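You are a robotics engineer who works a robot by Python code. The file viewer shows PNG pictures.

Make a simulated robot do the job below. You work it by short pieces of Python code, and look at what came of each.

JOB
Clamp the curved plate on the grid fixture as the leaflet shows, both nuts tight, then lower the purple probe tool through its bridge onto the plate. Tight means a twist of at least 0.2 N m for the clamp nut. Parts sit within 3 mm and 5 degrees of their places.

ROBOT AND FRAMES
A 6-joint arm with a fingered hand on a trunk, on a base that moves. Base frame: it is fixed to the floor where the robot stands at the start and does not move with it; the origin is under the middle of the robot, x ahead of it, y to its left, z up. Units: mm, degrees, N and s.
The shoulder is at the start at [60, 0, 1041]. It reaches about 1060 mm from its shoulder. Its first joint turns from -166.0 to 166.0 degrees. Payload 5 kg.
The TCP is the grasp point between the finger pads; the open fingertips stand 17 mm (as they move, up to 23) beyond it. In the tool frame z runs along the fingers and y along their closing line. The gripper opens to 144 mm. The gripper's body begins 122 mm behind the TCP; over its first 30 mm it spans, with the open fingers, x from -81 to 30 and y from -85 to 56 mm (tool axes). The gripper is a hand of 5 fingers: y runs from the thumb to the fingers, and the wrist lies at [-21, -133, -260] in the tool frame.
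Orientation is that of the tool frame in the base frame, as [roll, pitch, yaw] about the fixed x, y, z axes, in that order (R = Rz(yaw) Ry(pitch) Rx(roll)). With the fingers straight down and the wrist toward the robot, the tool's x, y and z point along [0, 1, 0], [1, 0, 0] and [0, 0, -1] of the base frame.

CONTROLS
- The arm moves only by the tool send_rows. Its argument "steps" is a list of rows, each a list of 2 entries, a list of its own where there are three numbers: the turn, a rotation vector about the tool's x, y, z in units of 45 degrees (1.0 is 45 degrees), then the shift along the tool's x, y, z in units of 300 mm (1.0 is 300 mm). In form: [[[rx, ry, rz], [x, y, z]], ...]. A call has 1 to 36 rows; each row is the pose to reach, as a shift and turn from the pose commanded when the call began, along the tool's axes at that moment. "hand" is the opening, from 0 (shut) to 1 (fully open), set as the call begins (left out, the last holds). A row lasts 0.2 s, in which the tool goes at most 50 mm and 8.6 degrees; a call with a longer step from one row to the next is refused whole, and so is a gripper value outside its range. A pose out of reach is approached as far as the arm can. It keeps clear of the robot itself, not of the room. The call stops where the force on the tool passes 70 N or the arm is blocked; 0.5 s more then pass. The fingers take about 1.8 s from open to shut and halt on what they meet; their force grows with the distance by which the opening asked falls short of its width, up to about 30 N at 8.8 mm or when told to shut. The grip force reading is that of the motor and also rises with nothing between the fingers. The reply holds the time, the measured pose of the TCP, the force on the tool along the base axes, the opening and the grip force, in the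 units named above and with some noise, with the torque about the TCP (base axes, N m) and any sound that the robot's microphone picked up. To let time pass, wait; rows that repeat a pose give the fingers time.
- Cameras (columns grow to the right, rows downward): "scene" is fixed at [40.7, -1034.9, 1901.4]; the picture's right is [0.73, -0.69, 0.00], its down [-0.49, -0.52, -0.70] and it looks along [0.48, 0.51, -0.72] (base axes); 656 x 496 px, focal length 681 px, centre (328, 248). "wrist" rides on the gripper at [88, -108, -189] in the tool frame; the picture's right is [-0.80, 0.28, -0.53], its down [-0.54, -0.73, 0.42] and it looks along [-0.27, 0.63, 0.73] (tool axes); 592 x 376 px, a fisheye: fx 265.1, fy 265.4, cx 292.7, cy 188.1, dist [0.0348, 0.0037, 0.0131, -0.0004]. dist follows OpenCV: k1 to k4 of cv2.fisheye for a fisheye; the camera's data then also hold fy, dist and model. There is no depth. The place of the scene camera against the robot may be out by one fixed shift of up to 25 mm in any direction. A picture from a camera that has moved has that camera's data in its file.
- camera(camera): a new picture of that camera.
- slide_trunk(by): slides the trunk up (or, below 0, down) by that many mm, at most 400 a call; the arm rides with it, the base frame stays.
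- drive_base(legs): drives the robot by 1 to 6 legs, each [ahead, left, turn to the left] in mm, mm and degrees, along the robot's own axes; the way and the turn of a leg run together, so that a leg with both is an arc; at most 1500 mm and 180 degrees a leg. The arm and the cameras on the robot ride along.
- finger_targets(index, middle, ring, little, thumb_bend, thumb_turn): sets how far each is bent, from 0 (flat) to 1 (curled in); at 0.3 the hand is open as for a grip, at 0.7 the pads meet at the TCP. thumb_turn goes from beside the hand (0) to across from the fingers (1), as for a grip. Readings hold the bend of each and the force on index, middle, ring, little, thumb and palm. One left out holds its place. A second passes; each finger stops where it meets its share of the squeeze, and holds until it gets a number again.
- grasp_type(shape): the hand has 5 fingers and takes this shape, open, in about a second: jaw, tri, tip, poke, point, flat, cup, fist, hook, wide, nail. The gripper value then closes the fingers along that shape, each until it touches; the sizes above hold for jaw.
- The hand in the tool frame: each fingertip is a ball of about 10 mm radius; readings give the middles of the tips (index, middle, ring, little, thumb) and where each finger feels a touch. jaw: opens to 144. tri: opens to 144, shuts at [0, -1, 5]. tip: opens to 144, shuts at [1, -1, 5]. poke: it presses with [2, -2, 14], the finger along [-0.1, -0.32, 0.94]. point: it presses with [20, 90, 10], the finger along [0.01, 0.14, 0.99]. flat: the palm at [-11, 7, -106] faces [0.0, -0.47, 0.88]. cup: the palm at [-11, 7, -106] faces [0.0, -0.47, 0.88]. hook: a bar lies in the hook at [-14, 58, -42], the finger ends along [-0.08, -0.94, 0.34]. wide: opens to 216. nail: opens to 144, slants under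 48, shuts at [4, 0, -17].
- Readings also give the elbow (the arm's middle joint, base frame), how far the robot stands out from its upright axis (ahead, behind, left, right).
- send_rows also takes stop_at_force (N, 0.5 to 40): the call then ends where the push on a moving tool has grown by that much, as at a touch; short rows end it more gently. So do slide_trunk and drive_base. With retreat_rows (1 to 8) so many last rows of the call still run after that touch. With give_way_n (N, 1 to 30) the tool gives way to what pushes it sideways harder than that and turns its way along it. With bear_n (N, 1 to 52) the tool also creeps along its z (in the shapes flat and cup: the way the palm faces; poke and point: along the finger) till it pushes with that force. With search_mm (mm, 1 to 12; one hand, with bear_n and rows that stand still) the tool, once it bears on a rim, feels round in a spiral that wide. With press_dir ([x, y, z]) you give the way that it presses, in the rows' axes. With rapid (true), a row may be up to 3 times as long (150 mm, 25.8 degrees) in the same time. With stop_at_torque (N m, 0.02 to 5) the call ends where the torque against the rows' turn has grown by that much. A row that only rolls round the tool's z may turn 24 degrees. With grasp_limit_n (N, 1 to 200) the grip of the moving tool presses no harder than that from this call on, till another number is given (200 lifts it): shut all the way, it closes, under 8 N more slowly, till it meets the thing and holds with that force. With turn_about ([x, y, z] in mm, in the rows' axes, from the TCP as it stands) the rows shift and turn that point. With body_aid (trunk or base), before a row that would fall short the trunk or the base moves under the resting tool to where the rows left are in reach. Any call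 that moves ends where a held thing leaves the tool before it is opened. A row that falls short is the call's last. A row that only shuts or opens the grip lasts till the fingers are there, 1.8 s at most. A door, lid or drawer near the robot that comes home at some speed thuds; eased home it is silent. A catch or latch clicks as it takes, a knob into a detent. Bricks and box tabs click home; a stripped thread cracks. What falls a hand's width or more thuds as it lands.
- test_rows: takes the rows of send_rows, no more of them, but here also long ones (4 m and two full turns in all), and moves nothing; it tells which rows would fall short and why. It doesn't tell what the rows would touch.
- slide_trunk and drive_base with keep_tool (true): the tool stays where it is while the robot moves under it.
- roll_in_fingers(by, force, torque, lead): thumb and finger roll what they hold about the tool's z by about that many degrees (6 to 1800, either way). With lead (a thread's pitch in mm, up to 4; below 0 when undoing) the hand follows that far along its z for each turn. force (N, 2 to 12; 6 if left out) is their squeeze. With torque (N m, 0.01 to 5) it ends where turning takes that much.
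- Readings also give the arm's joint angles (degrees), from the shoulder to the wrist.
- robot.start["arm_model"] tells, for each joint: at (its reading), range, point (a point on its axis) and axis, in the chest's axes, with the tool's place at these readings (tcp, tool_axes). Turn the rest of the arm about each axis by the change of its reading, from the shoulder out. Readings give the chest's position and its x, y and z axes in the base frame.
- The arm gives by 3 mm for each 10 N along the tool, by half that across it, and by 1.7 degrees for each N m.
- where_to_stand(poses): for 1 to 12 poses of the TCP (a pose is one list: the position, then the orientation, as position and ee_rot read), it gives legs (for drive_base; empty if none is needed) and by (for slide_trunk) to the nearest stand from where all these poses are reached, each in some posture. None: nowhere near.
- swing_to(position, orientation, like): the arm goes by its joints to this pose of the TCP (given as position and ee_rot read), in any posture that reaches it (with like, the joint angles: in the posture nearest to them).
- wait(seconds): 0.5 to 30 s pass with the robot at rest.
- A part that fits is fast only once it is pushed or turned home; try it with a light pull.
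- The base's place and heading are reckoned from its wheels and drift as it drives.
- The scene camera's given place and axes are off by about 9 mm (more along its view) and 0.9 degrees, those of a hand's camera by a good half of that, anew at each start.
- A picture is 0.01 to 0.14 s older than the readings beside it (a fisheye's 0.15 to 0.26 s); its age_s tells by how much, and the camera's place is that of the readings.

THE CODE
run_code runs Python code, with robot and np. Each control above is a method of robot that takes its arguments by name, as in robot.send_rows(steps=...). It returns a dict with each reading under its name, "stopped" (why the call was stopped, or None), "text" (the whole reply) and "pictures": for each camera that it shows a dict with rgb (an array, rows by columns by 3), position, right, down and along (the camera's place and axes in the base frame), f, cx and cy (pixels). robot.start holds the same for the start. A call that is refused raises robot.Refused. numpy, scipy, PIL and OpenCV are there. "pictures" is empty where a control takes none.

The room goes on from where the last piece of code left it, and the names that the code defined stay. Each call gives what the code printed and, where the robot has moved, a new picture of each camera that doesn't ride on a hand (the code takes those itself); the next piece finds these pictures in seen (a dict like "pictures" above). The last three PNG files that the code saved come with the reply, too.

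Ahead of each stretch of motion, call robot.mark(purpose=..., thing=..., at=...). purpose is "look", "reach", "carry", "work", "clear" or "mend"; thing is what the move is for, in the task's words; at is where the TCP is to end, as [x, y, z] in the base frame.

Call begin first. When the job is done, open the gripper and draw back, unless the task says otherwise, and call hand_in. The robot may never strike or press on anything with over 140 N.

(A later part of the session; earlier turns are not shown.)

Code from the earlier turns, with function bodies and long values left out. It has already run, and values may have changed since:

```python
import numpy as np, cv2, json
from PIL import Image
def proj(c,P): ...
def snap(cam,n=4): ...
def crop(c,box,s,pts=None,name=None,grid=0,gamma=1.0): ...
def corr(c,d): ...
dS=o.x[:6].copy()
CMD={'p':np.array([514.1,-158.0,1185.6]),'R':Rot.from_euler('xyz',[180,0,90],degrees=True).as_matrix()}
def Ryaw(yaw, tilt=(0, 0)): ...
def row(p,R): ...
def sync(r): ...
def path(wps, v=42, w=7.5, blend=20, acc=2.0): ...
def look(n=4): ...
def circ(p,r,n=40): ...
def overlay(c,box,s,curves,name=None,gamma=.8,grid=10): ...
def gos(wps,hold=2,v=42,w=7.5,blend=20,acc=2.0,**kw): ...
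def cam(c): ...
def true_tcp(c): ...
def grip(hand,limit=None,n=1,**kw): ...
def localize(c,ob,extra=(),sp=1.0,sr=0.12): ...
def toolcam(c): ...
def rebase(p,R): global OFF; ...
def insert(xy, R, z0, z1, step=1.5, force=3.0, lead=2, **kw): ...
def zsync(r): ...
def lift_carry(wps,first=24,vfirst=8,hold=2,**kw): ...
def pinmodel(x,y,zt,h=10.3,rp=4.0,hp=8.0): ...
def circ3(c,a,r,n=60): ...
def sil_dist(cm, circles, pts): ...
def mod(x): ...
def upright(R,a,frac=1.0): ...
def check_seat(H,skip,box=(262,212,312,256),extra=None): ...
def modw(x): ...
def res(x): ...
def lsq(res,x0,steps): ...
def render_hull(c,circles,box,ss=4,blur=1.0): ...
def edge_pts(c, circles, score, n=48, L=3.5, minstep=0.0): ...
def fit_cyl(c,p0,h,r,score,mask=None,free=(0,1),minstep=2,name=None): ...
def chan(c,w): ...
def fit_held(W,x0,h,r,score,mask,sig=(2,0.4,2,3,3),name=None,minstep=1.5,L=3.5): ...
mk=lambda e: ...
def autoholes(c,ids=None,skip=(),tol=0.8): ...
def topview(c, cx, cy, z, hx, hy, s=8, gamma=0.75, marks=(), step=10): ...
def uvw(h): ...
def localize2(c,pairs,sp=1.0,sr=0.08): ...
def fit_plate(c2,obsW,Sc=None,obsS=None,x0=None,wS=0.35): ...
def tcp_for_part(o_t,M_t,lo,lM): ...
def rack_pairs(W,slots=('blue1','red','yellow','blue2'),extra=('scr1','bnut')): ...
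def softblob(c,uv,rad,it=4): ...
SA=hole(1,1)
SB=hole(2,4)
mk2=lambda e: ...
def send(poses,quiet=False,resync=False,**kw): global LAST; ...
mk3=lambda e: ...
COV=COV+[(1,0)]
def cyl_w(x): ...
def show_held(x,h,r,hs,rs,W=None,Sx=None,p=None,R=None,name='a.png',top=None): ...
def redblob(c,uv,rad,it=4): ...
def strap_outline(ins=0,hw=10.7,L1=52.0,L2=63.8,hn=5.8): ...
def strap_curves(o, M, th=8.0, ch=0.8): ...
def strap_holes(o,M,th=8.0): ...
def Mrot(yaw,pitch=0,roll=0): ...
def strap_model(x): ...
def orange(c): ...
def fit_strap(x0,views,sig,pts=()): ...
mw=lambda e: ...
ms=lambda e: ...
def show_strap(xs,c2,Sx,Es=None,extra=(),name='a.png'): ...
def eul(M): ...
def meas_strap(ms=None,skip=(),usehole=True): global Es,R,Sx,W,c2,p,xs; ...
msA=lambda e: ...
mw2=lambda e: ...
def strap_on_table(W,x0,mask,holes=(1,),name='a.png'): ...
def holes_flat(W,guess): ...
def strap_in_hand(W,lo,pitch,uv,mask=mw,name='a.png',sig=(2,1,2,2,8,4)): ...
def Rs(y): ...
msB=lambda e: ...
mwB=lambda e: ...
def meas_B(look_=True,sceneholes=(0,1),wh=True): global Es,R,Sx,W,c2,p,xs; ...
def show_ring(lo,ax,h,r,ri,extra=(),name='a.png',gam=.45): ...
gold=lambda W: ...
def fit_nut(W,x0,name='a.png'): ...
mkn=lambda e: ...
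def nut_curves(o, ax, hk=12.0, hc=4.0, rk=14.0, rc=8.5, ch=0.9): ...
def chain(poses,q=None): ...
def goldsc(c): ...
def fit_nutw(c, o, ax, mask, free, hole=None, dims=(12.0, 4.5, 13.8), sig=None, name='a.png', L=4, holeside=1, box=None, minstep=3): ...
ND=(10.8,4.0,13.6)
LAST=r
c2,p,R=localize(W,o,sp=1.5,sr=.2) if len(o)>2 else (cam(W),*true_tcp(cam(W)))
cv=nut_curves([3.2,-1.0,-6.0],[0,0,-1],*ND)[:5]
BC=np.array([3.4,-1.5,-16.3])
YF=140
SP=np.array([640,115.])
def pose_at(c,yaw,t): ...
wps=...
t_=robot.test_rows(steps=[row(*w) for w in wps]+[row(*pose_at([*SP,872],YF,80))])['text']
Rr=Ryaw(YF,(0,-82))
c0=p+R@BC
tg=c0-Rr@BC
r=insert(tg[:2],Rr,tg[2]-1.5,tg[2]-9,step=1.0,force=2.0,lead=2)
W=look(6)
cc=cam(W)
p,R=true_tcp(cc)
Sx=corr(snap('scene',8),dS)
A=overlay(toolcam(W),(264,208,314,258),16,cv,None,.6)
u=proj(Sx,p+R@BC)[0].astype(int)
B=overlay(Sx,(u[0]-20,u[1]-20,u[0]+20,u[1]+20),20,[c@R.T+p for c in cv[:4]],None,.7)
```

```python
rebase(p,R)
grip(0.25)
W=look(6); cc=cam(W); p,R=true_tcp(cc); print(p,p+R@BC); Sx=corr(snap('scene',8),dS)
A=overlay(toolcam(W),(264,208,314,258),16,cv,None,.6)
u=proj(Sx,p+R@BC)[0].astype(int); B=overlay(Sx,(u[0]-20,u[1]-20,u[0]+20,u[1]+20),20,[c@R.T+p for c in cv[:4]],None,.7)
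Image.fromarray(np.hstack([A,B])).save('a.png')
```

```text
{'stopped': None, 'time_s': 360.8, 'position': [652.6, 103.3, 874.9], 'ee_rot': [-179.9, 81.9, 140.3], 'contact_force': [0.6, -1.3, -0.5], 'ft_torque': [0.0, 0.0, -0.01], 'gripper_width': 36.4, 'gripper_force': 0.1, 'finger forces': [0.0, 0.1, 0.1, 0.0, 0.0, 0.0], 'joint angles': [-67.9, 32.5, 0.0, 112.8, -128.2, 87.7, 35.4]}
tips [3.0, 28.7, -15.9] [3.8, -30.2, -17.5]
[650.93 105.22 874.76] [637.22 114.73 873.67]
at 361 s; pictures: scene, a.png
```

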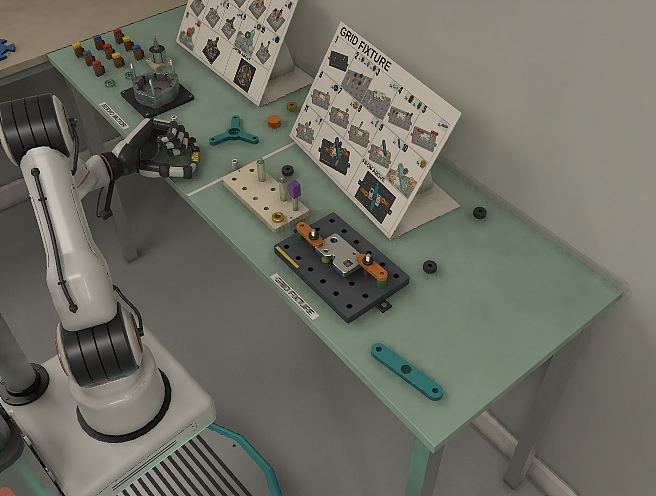

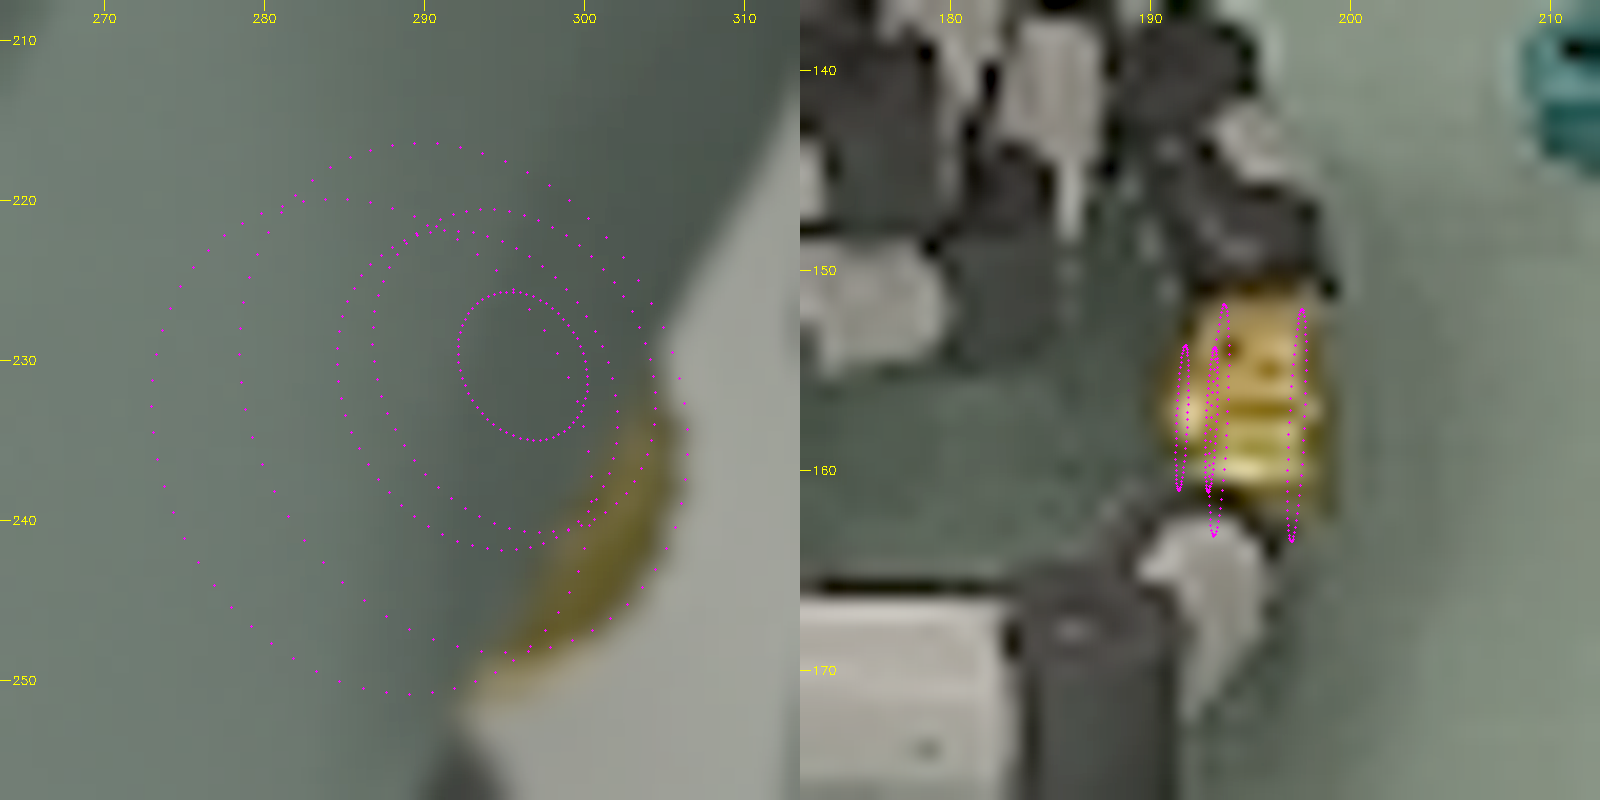

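```python
rebase(p,R); c0=p+R@BC
ax=np.array([np.cos(np.radians(YF)),np.sin(np.radians(YF)),0]); nc=c0-5.5*ax; print(nc)
wps=[pose_at([c0[0],c0[1],884],YF,78),pose_at([nc[0],nc[1],890],YF,55),pose_at([nc[0],nc[1],891],YF,25),pose_at([nc[0],nc[1],891],YF,5),pose_at([nc[0],nc[1],889],YF,-15)]
robot.mark(purpose='mend',thing='first clamp nut',at=list(pose_at([nc[0],nc[1],874],YF,-15)[0]))
r=gos(wps,v=8,w=5,blend=3,acc=2,hand=0.29,stop_at_force=5); print(r.get('touch'),r['fingertips'])
W=look(8); cc=cam(W); p,R=true_tcp(cc); print(p,p+R@BC); Sx=corr(snap('scene',8),dS)
Image.fromarray(W['rgb']).save('b.png')
cw=nut_curves(np.r_[nc[:2],873.5]-5.4*ax,ax,*ND)[:5]
A=overlay(cc,(255,205,315,265),14,cw,None,.6)
u=proj(Sx,nc)[0].astype(int); B=overlay(Sx,(u[0]-21,u[1]-21,u[0]+21,u[1]+21),20,cw,None,.7)
Image.fromarray(np.hstack([A,B])).save('a.png')
```

```text
[641.43 111.19 873.67]
{'stopped': None, 'time_s': 365.8, 'position': [643.0, 111.9, 872.0], 'ee_rot': [180.0, -14.7, 140.2], 'contact_force': [-0.5, -0.5, -0.8], 'ft_torque': [0.01, 0.02, -0.02], 'gripper_width': 40.9, 'gripper_force': 0.0, 'finger forces': [0.0, 0.0, 0.1, 0.0, 0.0, 0.0], 'joint angles': [-29.0, 15.1, 0.0, 106.7, 35.3, 40.3, -59.5]}
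None [[2.4, 31.3, -15.9], [-12.9, -5.9, -67.4], [-35.2, -10.1, -79.1], [-52.2, -11.7, -87.9], [1.9, -32.7, -18.1]]
[642.72 113.44 872.29] [642.42 111.69 888.92]
at 366 s; pictures: scene, b.png, a.png
```

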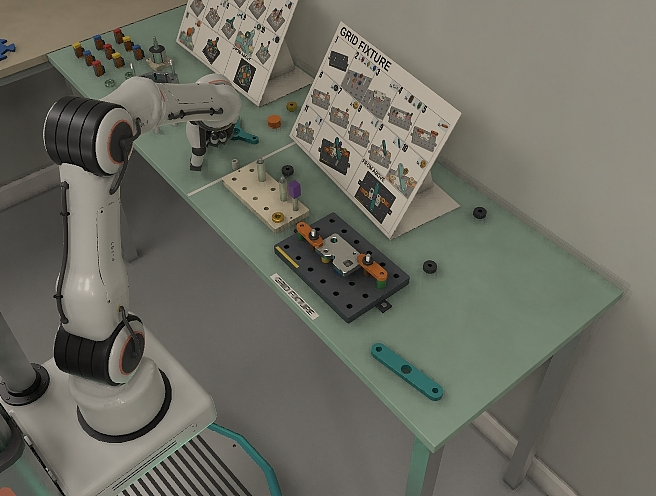

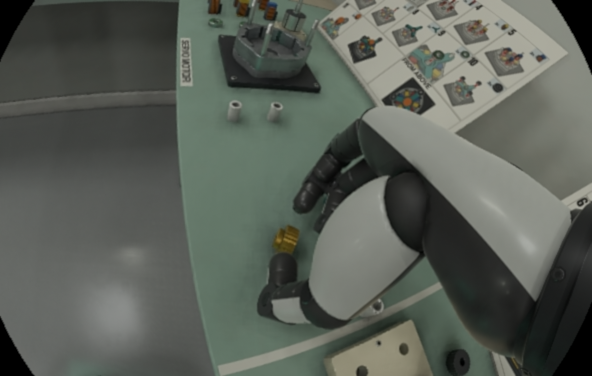

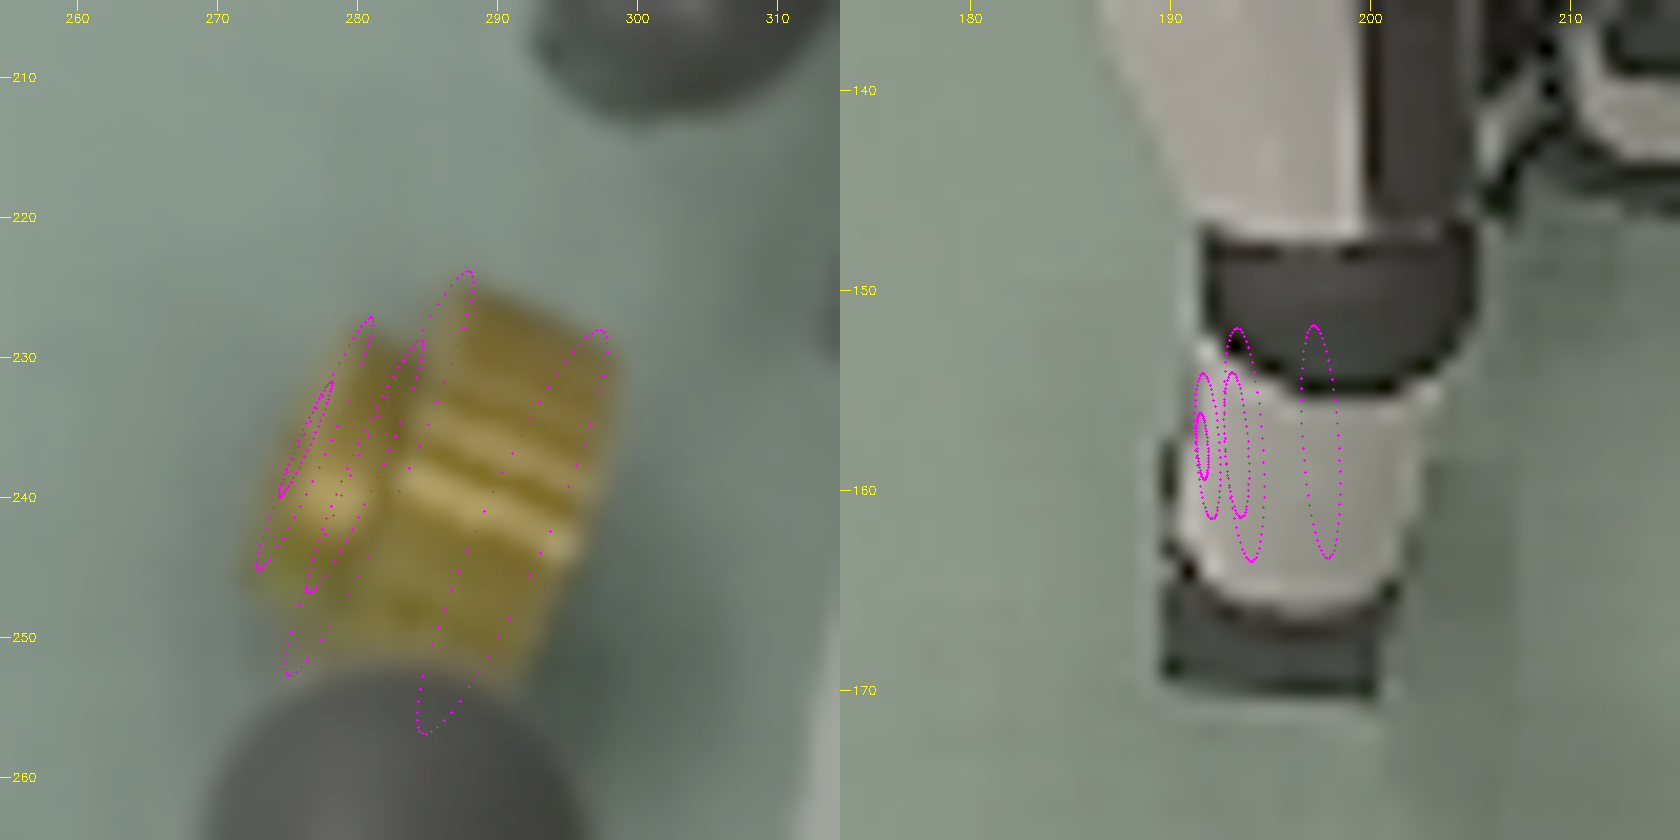

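```python
def mk_side(e): return e[1]<250.5 and not (281.5<e[0]<287 and e[1]<231)
o0=np.r_[nc[:2],873.4]-6.2*ax
x,a,im=fit_nutw(cc,o0,ax,mk_side,(0,1,3,4,5,6),dims=(11.5,5,13.7),sig=[5,5,3,5,5,1.5,1.5,.5],L=3)
print(np.degrees(np.arctan2(a[1],a[0])),np.degrees(np.arcsin(a[2])),x[:3]+a*x[5]/2)
Image.fromarray(np.hstack([im,crop(W,(261,214,311,264),16,gamma=.8)])).save('a.png')
```

```text
nut [645.54 107.11 873.4   -1.93   3.54   9.07   6.18  13.7 ] axis [-0.81  0.59  0.03] n 40 rms 0.31
143.71707380305324 1.5450497298236536 [641.88 109.8  873.52]
at 366 s; pictures: a.png
```

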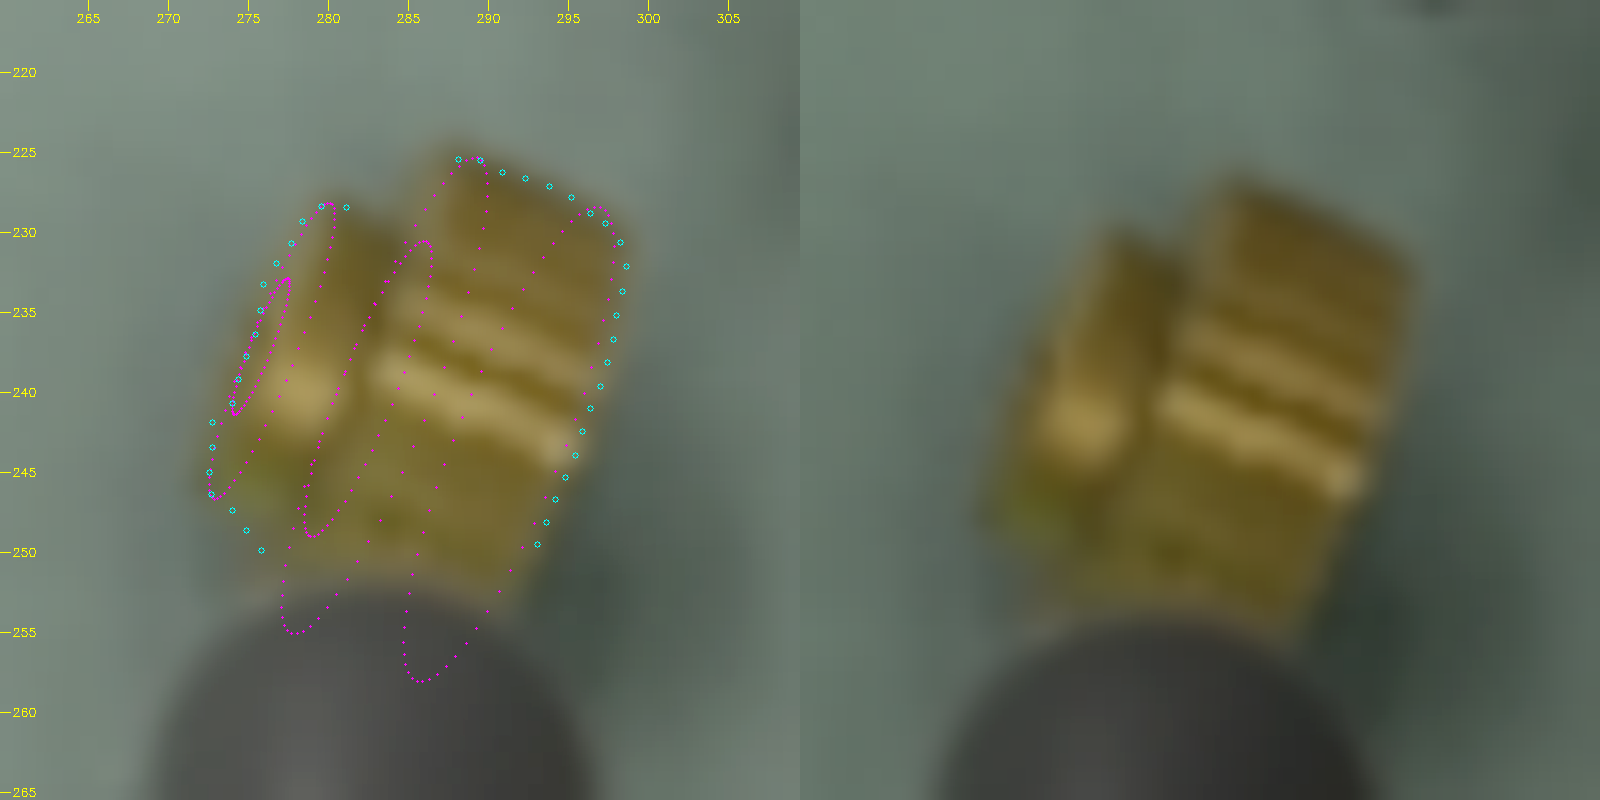

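```python
rebase(p,R); ND=(11.0,4.8,13.7); YF=142.5
ax=np.array([np.cos(np.radians(143)),np.sin(np.radians(143)),0]); nc=x[:3]+5.2*ax
r=gos([pose_at([nc[0],nc[1],874.2],YF,-15)],v=5,hold=2,stop_at_force=2.5); print(r.get('touch'))
W=look(8); cc=cam(W); p,R=true_tcp(cc); print(p,p+R@BC)
x,a,im=fit_nutw(cc,np.r_[x[:2],873.4],ax,lambda e:e[1]<249 and not (287<e[0]<296 and e[1]<226),(0,1,3,4),dims=ND,sig=[5,5,3,3,3,1.5,1.5,.5],L=3)
print('mid knurl in tool',R.T@(x[:3]+5.4*a-p))
```

```text
{'stopped': None, 'time_s': 367.4, 'position': [642.9, 110.1, 857.4], 'ee_rot': [-179.8, -15.2, 142.2], 'contact_force': [-0.3, -0.7, 0.1], 'ft_torque': [-0.02, -0.01, 0.03], 'gripper_width': 40.9, 'gripper_force': 0.0, 'finger forces': [0.0, 0.1, 0.1, 0.1, 0.0, 0.0], 'joint angles': [-28.4, 16.8, 0.0, 106.8, 37.6, 41.2, -64.4]}
None
[642.68 110.81 856.38] [642.56 109.06 873.  ]
nut [647.   106.32 873.4   -0.4    0.06  11.     4.8   13.7 ] axis [-0.8   0.6   0.01] n 52 rms 0.38
mid knurl in tool [  3.72  -1.03 -16.67]
at 367 s; pictures: scene, a.png
```

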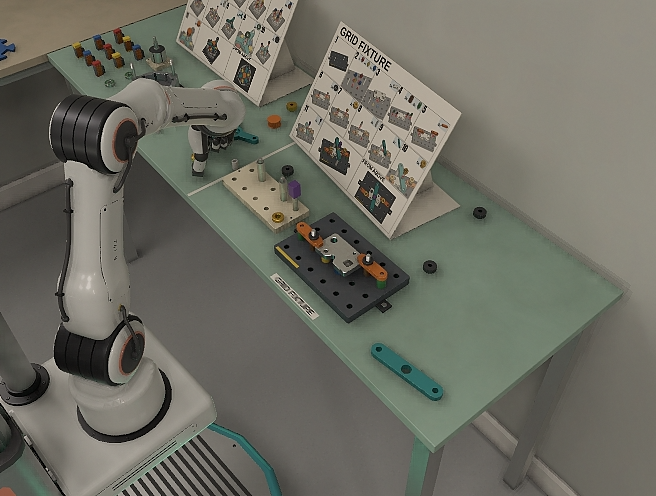

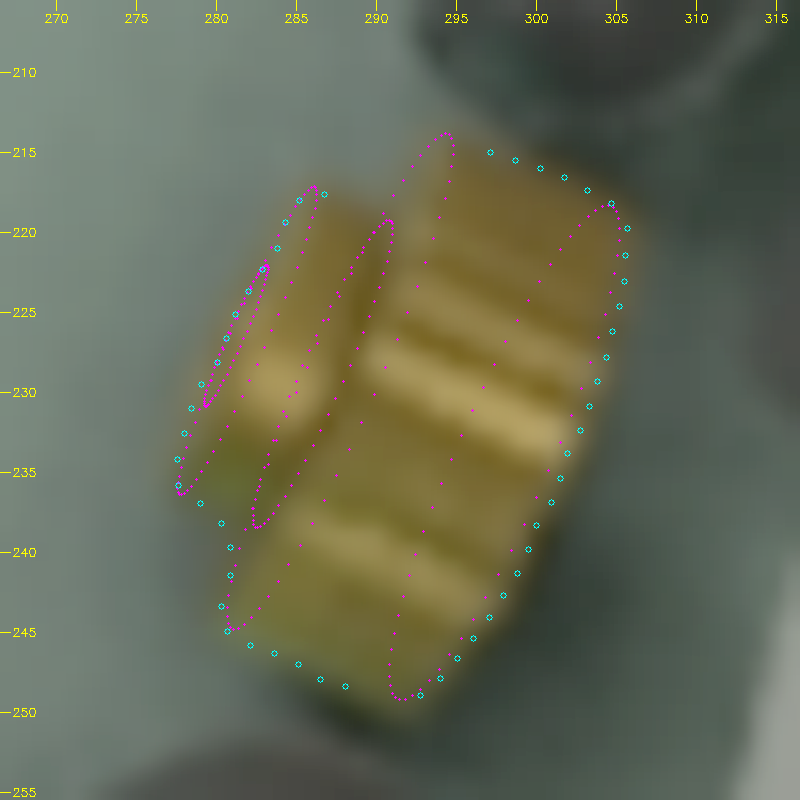

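```python
rebase(p,R); c0=p+R@BC
r=grip(0,6,n=3); print(r.get('touch'))
assert min(r['finger forces'][4],r['finger forces'][0])>2.5
wps=[pose_at([c0[0],c0[1],880],YF,-15),pose_at([c0[0],c0[1],885],YF-2,10),pose_at([c0[0],c0[1],885],YF-2,40),pose_at([c0[0],c0[1],879],YF-2,61)]
robot.mark(purpose='mend',thing='first clamp nut',at=list(pose_at([c0[0],c0[1],871],YF-2,61)[0]))
r=gos(wps,v=6,w=4.5,blend=3,acc=2,stop_at_force=4); print(r.get('touch'))
W=look(8); cc=cam(W); p,R=true_tcp(cc); print(p,p+R@BC); Sx=corr(snap('scene',8),dS)
axl=Ryaw(YF,(0,15)).T@ax; cv=nut_curves(np.array([3.7,-1.3,-16.7])-5.4*axl,axl,*ND)[:5]
A=overlay(toolcam(W),(264,208,314,258),16,cv,None,.6)
u=proj(Sx,p+R@BC)[0].astype(int); B=overlay(Sx,(u[0]-20,u[1]-20,u[0]+20,u[1]+20),20,[c@R.T+p for c in cv[:4]],None,.7)
Image.fromarray(np.hstack([A,B])).save('a.png'); print(R@axl)
```

```text
{'stopped': None, 'time_s': 369.5, 'position': [642.8, 110.2, 857.6], 'ee_rot': [-179.8, -15.2, 142.1], 'contact_force': [0.6, -0.3, 0.8], 'ft_torque': [0.02, 0.02, -0.05], 'gripper_width': 21.2, 'gripper_force': 6.3, 'finger forces': [5.3, 0.0, 0.0, 0.0, 5.5, 0.1], 'joint angles': [-28.4, 16.7, 0.0, 106.8, 37.6, 41.2, -64.4]}
tips [4.5, 19.5, -15.9] [3.4, -24.8, -18.2]
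[[4.7, 12.6, -15.6], None, None, None, [3.7, -14.2, -18.0]]
{'stopped': None, 'time_s': 374.3, 'position': [654.1, 99.3, 875.9], 'ee_rot': [179.9, 60.8, 140.4], 'contact_force': [-0.5, 0.5, -0.6], 'ft_torque': [0.02, -0.01, -0.01], 'gripper_width': 21.9, 'gripper_force': 6.2, 'finger forces': [5.7, 0.1, 0.0, 0.0, 5.9, 0.1], 'joint angles': [-63.1, 20.3, 0.0, 115.5, -110.3, 63.8, 42.3]}
[[3.4, 12.1, -16.6], None, None, None, [3.4, -15.0, -18.1]]
[654.14 101.75 876.68] [640.9  110.67 881.61]
[-0.19  0.15 -0.97]
at 374 s; pictures: scene, a.png
```

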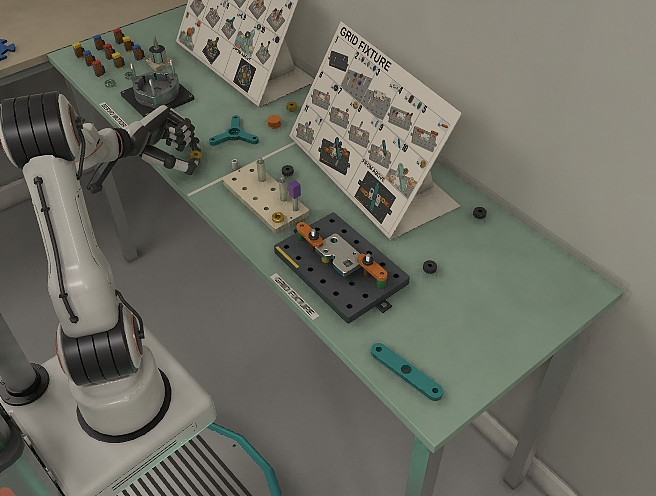

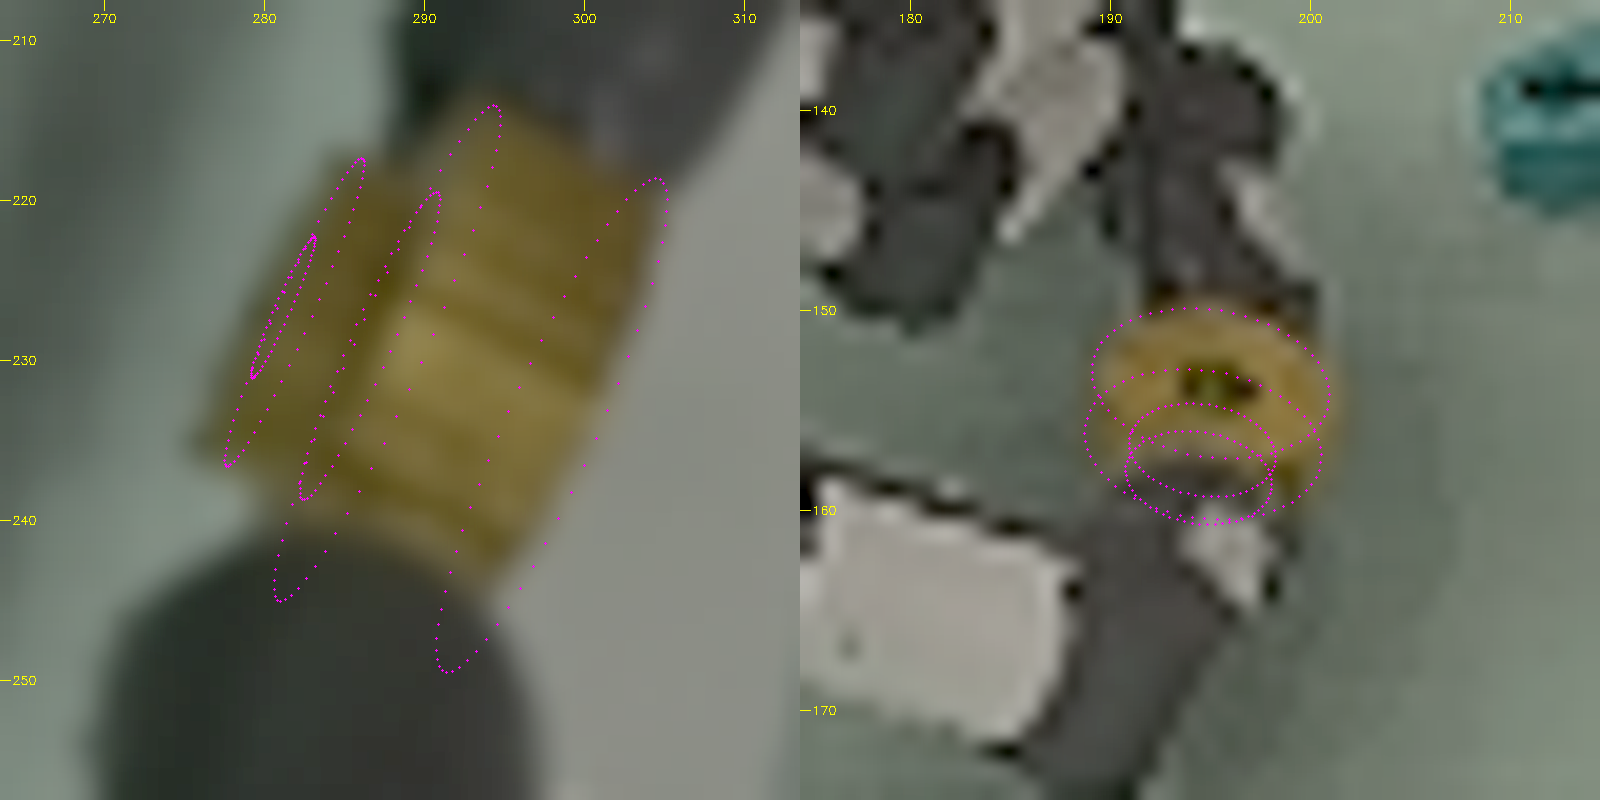

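```python
rebase(p,R); c0=p+R@BC
r=insert(p[:2],R,p[2]-3,p[2]-13,step=1.2,force=2.0,lead=1)
grip(0.28)
Sx=corr(snap('scene',6),dS); u=proj(Sx,c0)[0].astype(int); B=crop(Sx,(u[0]-20,u[1]-18,u[0]+20,u[1]+22),20,gamma=.7)
YP=125
wps=[pose_at([c0[0],c0[1],880],YF-2,58),pose_at([c0[0],c0[1],888],YF-6,35),pose_at([c0[0],c0[1],890],YP,0)]
robot.mark(purpose='mend',thing='first clamp nut',at=list(pose_at([c0[0],c0[1],871],YP,0)[0]))
r=gos(wps,v=8,w=5,blend=3,acc=2,stop_at_force=5)
W=look(8); cc=cam(W); p,R=true_tcp(cc); print(p,p+R@BC)
x,a,im=fit_nutw(cc,[c0[0],c0[1],859.7+15.8],[0,0,-1],lambda e:e[1]<248 or e[0]<268,(0,1),dims=ND,holeside=0,L=4.5)
print('mid knurl in tool',R.T@(x[:3]+5.4*a-p))
Image.fromarray(np.hstack([im,B])).save('a.png')
```

```text
{'stopped': "stopped in row 8: the force on the tool changed by as much as was asked; the commanded pose now lies on the row's line, as far along as the tool got", 'time_s': 376.4, 'position': [652.6, 99.5, 865.4], 'ee_rot': [179.9, 60.8, 140.4], 'contact_force': [0.0, 0.1, 0.5], 'ft_torque': [0.01, -0.04, 0.02], 'gripper_width': 20.7, 'gripper_force': 6.1, 'finger forces': [5.6, 0.0, 0.0, 0.1, 5.8, 0.0], 'joint angles': [-63.2, 21.4, 0.0, 115.7, -111.1, 63.9, 43.7]}
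tips [4.5, 19.5, -15.9] [3.1, -22.9, -16.6] [[3.2, 14.0, -16.7], None, None, None, [2.9, -15.2, -16.5]]
{'stopped': None, 'time_s': 378.1, 'position': [653.0, 99.1, 865.5], 'ee_rot': [179.9, 60.8, 140.4], 'contact_force': [0.8, -0.3, 0.4], 'ft_torque': [-0.02, -0.04, 0.01], 'gripper_width': 40.4, 'gripper_force': 0.1, 'finger forces': [0.1, 0.0, 0.0, 0.0, 0.0, 0.0], 'joint angles': [-63.1, 21.3, 0.0, 115.7, -111.1, 63.8, 43.8]}
tips [3.2, 31.7, -15.5] [1.9, -31.0, -17.8]
{'stopped': None, 'time_s': 381.9, 'position': [644.5, 106.5, 874.4], 'ee_rot': [-179.9, 0.1, 125.2], 'contact_force': [0.3, 0.9, 0.0], 'ft_torque': [-0.01, 0.01, 0.0], 'gripper_width': 40.4, 'gripper_force': 0.0, 'finger forces': [0.0, 0.0, 0.1, 0.1, 0.0, 0.0], 'joint angles': [-39.9, 9.5, 0.0, 111.4, -14.4, 26.0, 4.4]}
[644.74 106.63 873.62] [641.52 108.58 889.91]
nut [640.46 108.47 875.5    0.     0.    11.     4.8   13.7 ] axis [ 0.  0. -1.] n 43 rms 0.21
mid knurl in tool [ 3.98 -2.44  3.51]
at 382 s; pictures: scene, a.png
```

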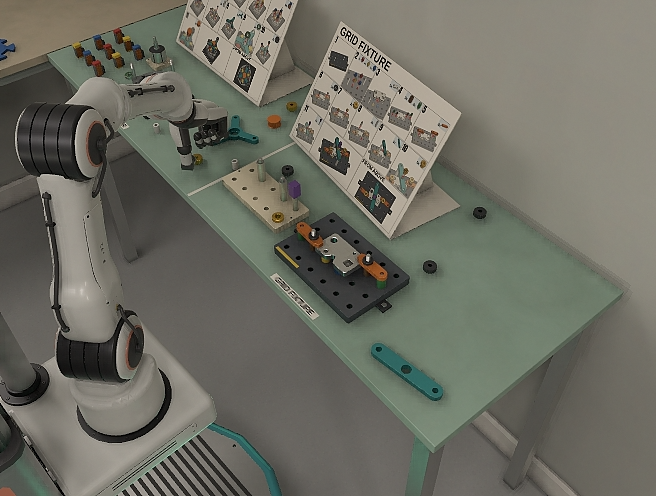

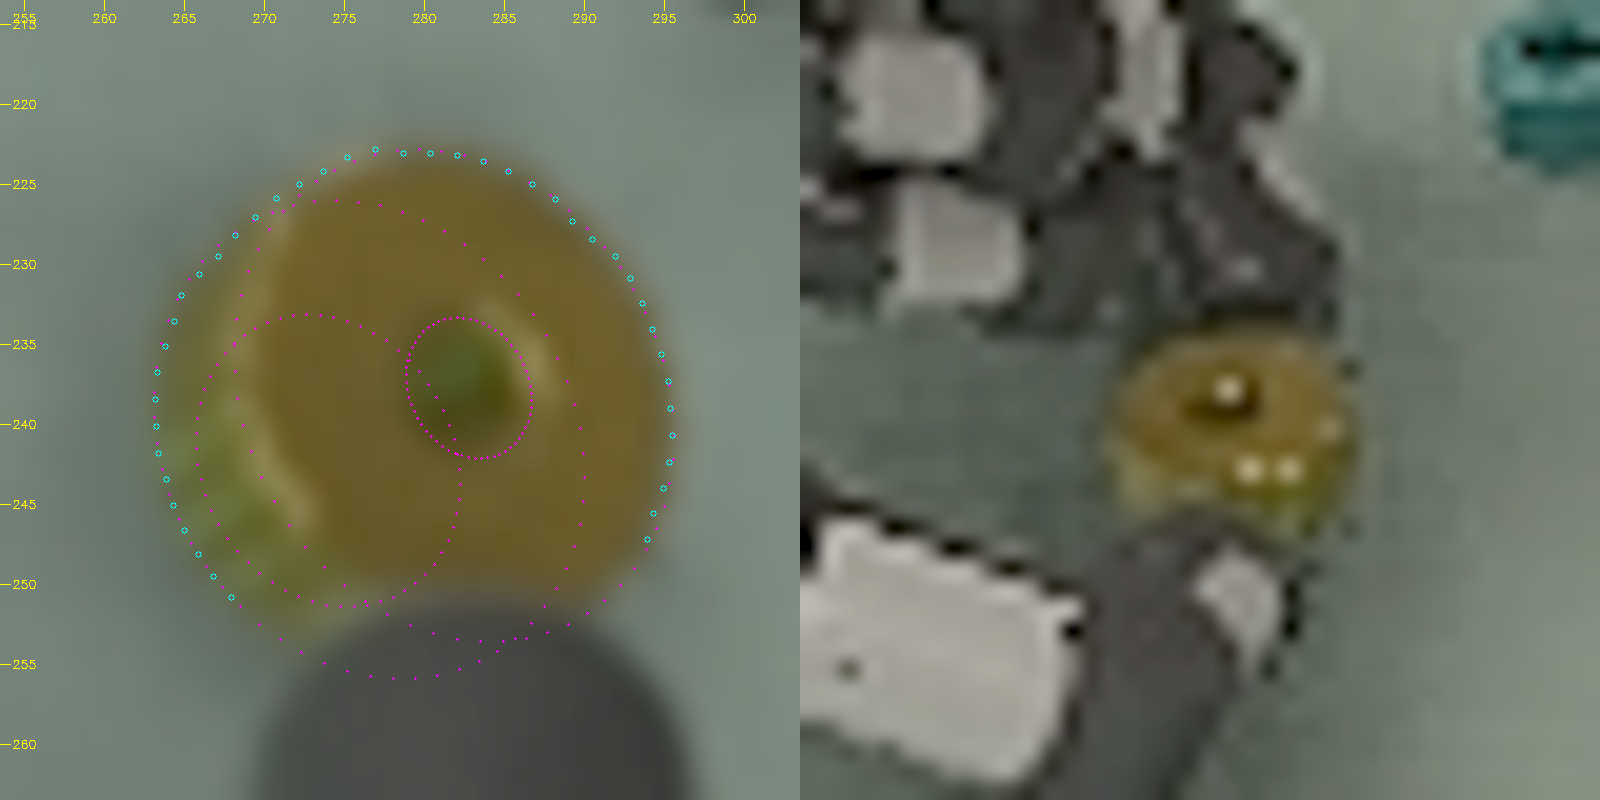

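```python
rebase(p,R); nut=x[:2].copy(); Rn=Ryaw(YP)
tg=np.r_[nut,870.1]-Rn@np.array([3.5,-1.5,-15.8])
r=gos([(tg+[0,0,10],Rn),(tg,Rn)],v=6,blend=4,hold=2,stop_at_force=2.5); print(r.get('touch'))
W=look(8); cc=cam(W); p,R=true_tcp(cc); print(p,p+R@BC)
x,a,im=fit_nutw(cc,[nut[0],nut[1],859.7+15.8],[0,0,-1],lambda e:e[1]<248 or e[0]<272,(0,1),dims=ND,holeside=0,L=4.5)
print('mid knurl in tool',R.T@(x[:3]+5.4*a-p))
```

```text
{'stopped': None, 'time_s': 383.7, 'position': [641.7, 107.0, 855.1], 'ee_rot': [-179.8, -0.2, 124.8], 'contact_force': [0.2, 0.3, 0.7], 'ft_torque': [-0.04, 0.0, -0.01], 'gripper_width': 40.4, 'gripper_force': 0.0, 'finger forces': [0.0, 0.0, 0.0, 0.0, 0.0, 0.1], 'joint angles': [-40.0, 10.8, 0.0, 112.6, -14.4, 23.2, 6.6]}
None
[643.82 108.31 855.16] [640.76 110.21 871.48]
nut [641.66 109.81 875.5    0.     0.    11.     4.8   13.7 ] axis [ 0.  0. -1.] n 51 rms 0.20
mid knurl in tool [  2.55  -0.98 -14.92]
at 384 s; pictures: scene, a.png
```

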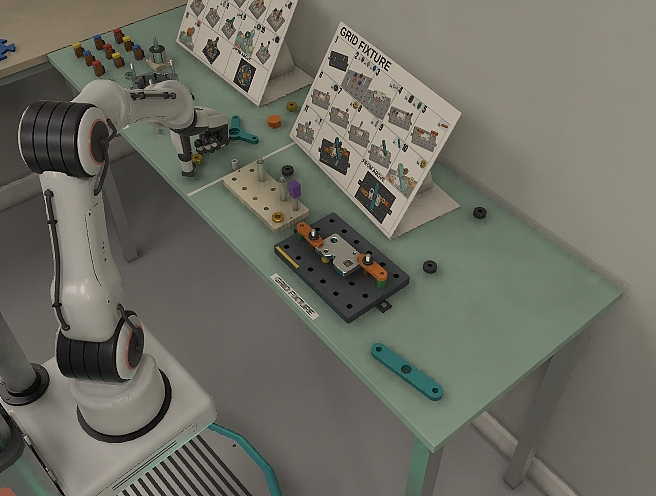

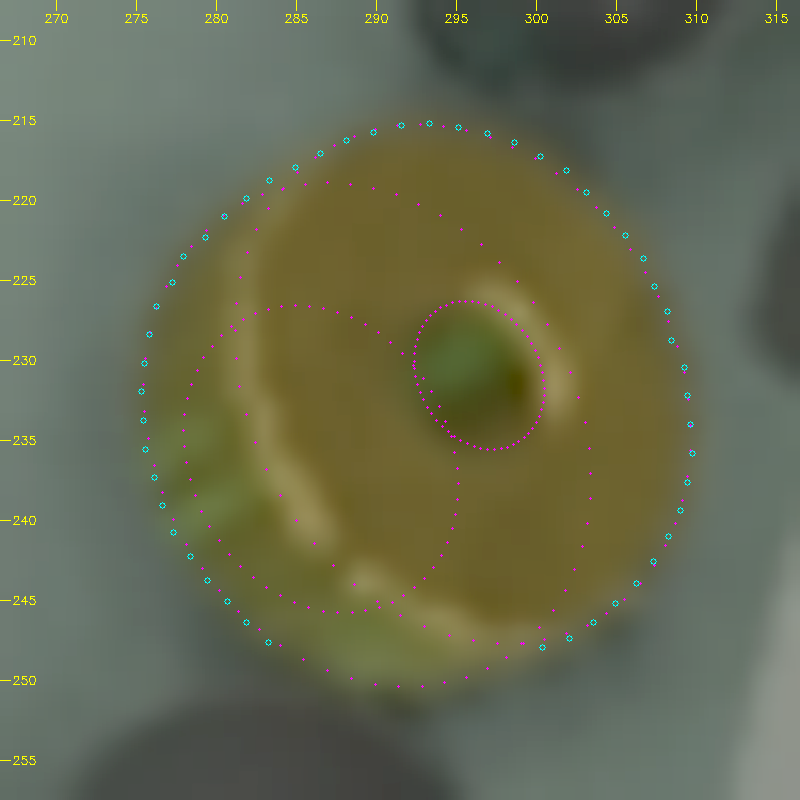

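```python
p[2]+=1.5; rebase(p,R)
r=grip(0,7,n=3); print(r.get('touch'))
assert min(r['finger forces'][4],r['finger forces'][0])>2.5
lo=np.array([2.9,-1.3,-5.2]); Rn=Ryaw(103)
tp=np.array([SA[0],SA[1],943])-Rn@lo
robot.mark(purpose='carry',thing='first clamp nut',at=[tp[0],tp[1],928])
p0=CMD['p'].copy()
lift_carry([([p0[0]-8,p0[1]-50,940],Ryaw(120)),([628,-110,962],Ryaw(108)),([tp[0]-4,tp[1]+45,958],Ryaw(104)),(tp,Rn)],first=16)
def meas_nut(stud,zt=None,name='a.png'):
    global W,c2,p,R,Sx
    W=look(8); o=autoholes(W,skip=COV); c2,p,R=localize(W,o,sp=1.5,sr=.2); Sx=corr(snap('scene',8),dS)
    top=p+R@(lo+[0,0,-15.8])
    x,a,im=fit_nutw(c2,top,R[:,2],lambda e:e[1]<247 and not(272<e[0]<299 and e[1]>238.5) and not (e[0]<284 and e[1]<227),(0,1,3,4),dims=ND,holeside=0,L=3.5,sig=[5,5,3,2,2,1,1,1],name=None)
    bot=x[:3]+15.8*a; print('top in tool',R.T@(x[:3]-p),'bottom',bot,'stud',stud)
    cs=nut_curves(x[:3],a,*ND); u=proj(Sx,x[:3]+8*a)[0].astype(int)
    B=overlay(Sx,(u[0]-16,u[1]-14,u[0]+16,u[1]+18),25,[cs[0],cs[1],cs[3],cs[7],circ(stud+[0,0,55],4),circ(stud+[0,0,41],4)],None,.6,5)
    Image.fromarray(np.hstack([im,B])).save(name); return x,a,bot
x,a,bot=meas_nut(SA)
```

```text
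{'stopped': None, 'time_s': 385.6, 'position': [642.0, 106.7, 855.4], 'ee_rot': [-179.8, -0.2, 124.8], 'contact_force': [-0.1, -1.2, 0.8], 'ft_torque': [0.01, 0.0, -0.02], 'gripper_width': 22.3, 'gripper_force': 7.0, 'finger forces': [5.4, 0.0, 0.0, 0.1, 5.5, 0.0], 'joint angles': [-40.0, 10.7, 0.0, 112.8, -14.4, 23.1, 6.7]}
tips [3.4, 19.9, -16.1] [3.1, -24.2, -18.2]
[[3.6, 12.5, -15.3], None, None, None, [1.8, -15.6, -18.2]]
{'stopped': None, 'time_s': 389.6, 'position': [642.2, -309.6, 936.8], 'ee_rot': [179.7, -0.1, 103.2], 'contact_force': [-0.1, -0.3, -2.1], 'ft_torque': [-0.01, -0.02, 0.01], 'gripper_width': 22.1, 'gripper_force': 7.0, 'finger forces': [5.3, 0.1, 0.0, 0.0, 5.3, 0.0], 'joint angles': [12.2, -15.4, 0.0, 128.6, 16.3, 40.8, -53.7]}
tips [3.4, 19.9, -16.1] [3.1, -24.2, -18.2] [[2.5, 11.6, -16.4], None, None, None, [1.9, -15.2, -18.3]]
loc n 9 rms 0.11 corr [-0.69 -0.03 -0.71  0.05 -0.02  0.05] tcp [ 644.08 -308.18  936.16] OFF [-0.95 -3.32 -1.64] rot [-0.43 -0.05 -0.24]
nut [ 641.09 -305.45  957.14    0.52    1.29   11.      4.8    13.7 ] axis [ 0.01 -0.02 -1.  ] n 34 rms 0.29
top in tool [  3.32  -2.13 -21.01] bottom [ 641.24 -305.82  941.35] stud [ 643.12 -302.33  880.4 ]
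at 390 s; pictures: scene, a.png
```

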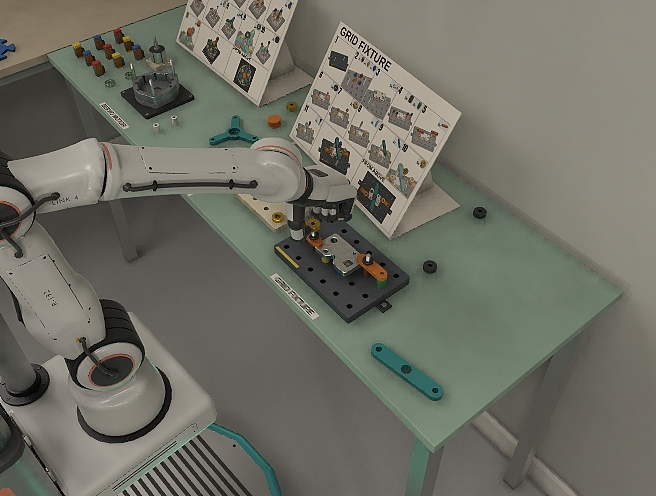

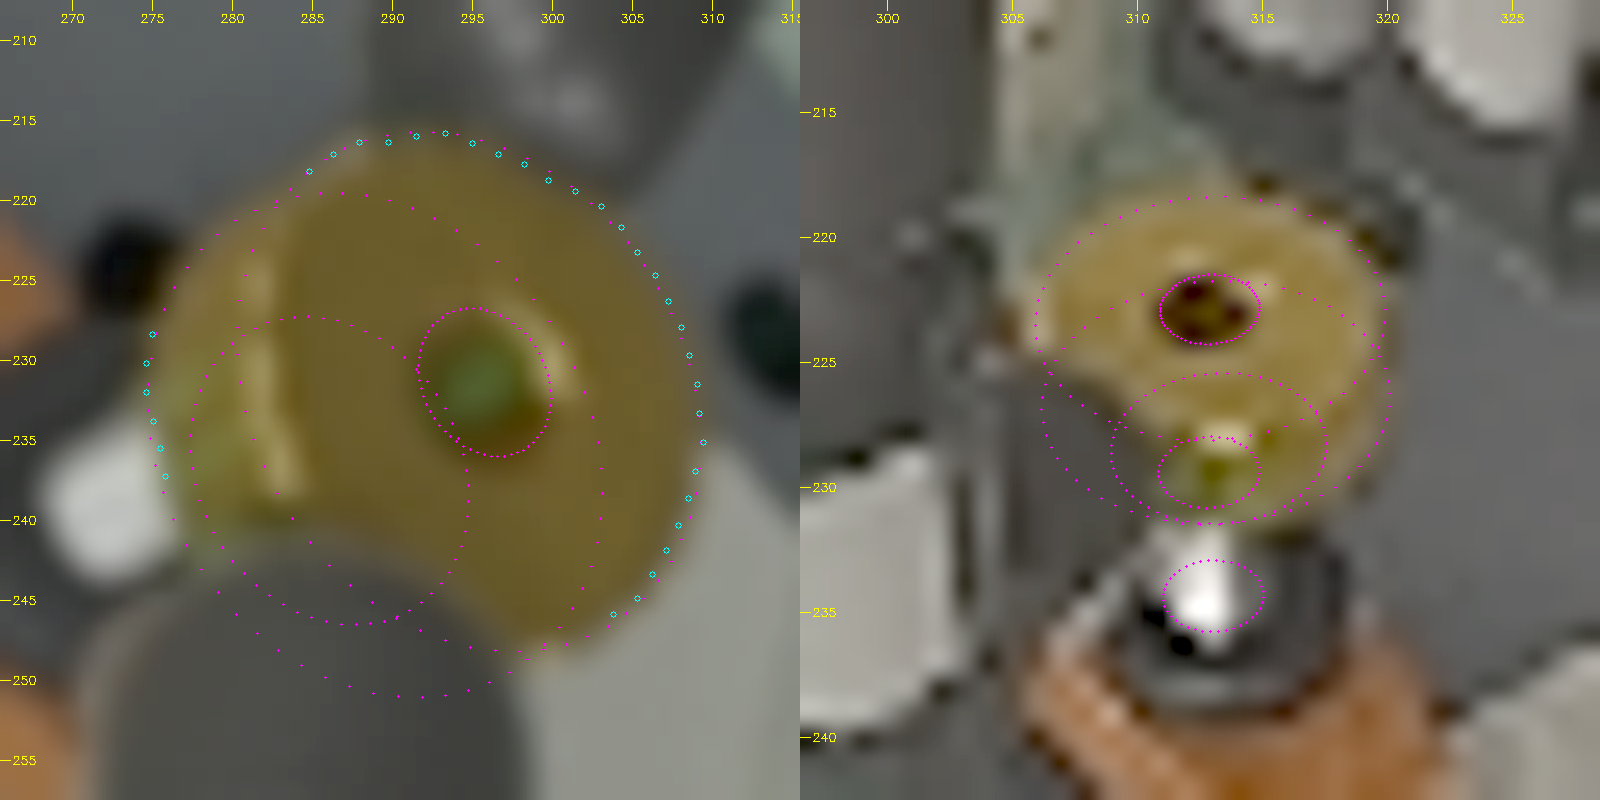

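```python
import inspect
print(p,eul(R)); print(CMD)
print(LAST['text'])
```

```text
[ 644.08 -308.18  936.16] [103.24   0.05 179.57]
{'p': array([ 645.04, -304.86,  937.8 ]), 'R': array([[-0.22,  0.97,  0.  ],
       [ 0.97,  0.22,  0.  ],
       [ 0.  ,  0.  , -1.  ]])}
time_s: 389.6
position: [642.2, -309.6, 936.8]
ee_rot: [179.7, -0.1, 103.2]
contact_force: [-0.1, -0.3, -2.1]
mean force: [-0.15, -0.48, -0.7]
ft_torque: [-0.01, -0.02, 0.01]
gripper_width: 22.1
gripper_force: 7.0
shape: nail
bend: [0.73, 1.0, 1.0, 1.0, 0.48, 1.0]
finger forces: [5.3, 0.1, 0.0, 0.0, 5.3, 0.0]
fingertips: [[3.4, 19.9, -16.1], [-12.0, -2.9, -82.9], [-36.4, -7.1, -92.3], [-51.7, -8.4, -100.5], [3.1, -24.2, -18.2]]
touch: [[2.5, 11.6, -16.4], -, -, -, [1.9, -15.2, -18.3]]
joint angles: [12.2, -15.4, 0.0, 128.6, 16.3, 40.8, -53.7]
elbow: [133.5, -277.7, 1322.7]
joints allow a turn about the tool's z of: [0.0, -100.0]
trunk travel left (down, up): [-380.0, 210.0]
robot x, y, heading: [123.9, -285.9, -0.2]
stands out: [593.0, 319.0, 319.0, 319.0]
chest position: [127.6, -289.7, 969.9]
chest axes: [[1.0, 0.0006, -0.0004], [-0.0006, 1.0, -0.0003], [0.0004, 0.0003, 1.0]]
at 390 s; pictures: none, as the robot has not moved
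```

```python
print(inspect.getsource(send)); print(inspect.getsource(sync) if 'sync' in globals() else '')
print(lo, SA, SB, ND)
x,a,bot=meas_nut(SA)
Image.fromarray(W['rgb']).resize((1184,752),Image.LANCZOS).save('w.png')
Image.fromarray(Sx['rgb']).resize((1312,992),Image.LANCZOS).save('s.png')
print(a, R[:,2])
```

```text
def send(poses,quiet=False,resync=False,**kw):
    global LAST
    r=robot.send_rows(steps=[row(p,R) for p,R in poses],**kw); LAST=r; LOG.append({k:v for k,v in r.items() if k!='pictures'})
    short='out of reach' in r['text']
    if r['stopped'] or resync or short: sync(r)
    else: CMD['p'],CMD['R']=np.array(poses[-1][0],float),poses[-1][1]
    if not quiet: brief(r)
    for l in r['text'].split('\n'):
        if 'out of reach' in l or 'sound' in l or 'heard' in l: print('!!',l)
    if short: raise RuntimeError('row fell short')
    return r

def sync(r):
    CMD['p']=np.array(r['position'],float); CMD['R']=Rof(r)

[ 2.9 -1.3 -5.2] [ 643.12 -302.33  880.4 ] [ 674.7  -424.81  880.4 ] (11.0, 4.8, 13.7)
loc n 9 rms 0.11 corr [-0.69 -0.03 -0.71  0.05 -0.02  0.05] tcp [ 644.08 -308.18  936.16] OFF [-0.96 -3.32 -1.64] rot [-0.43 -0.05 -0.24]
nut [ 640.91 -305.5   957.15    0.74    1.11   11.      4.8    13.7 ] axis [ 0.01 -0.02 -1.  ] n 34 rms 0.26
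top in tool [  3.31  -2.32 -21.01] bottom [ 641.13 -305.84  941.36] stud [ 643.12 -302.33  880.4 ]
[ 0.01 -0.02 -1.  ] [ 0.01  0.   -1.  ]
at 390 s; pictures: a.png, w.png, s.png
```

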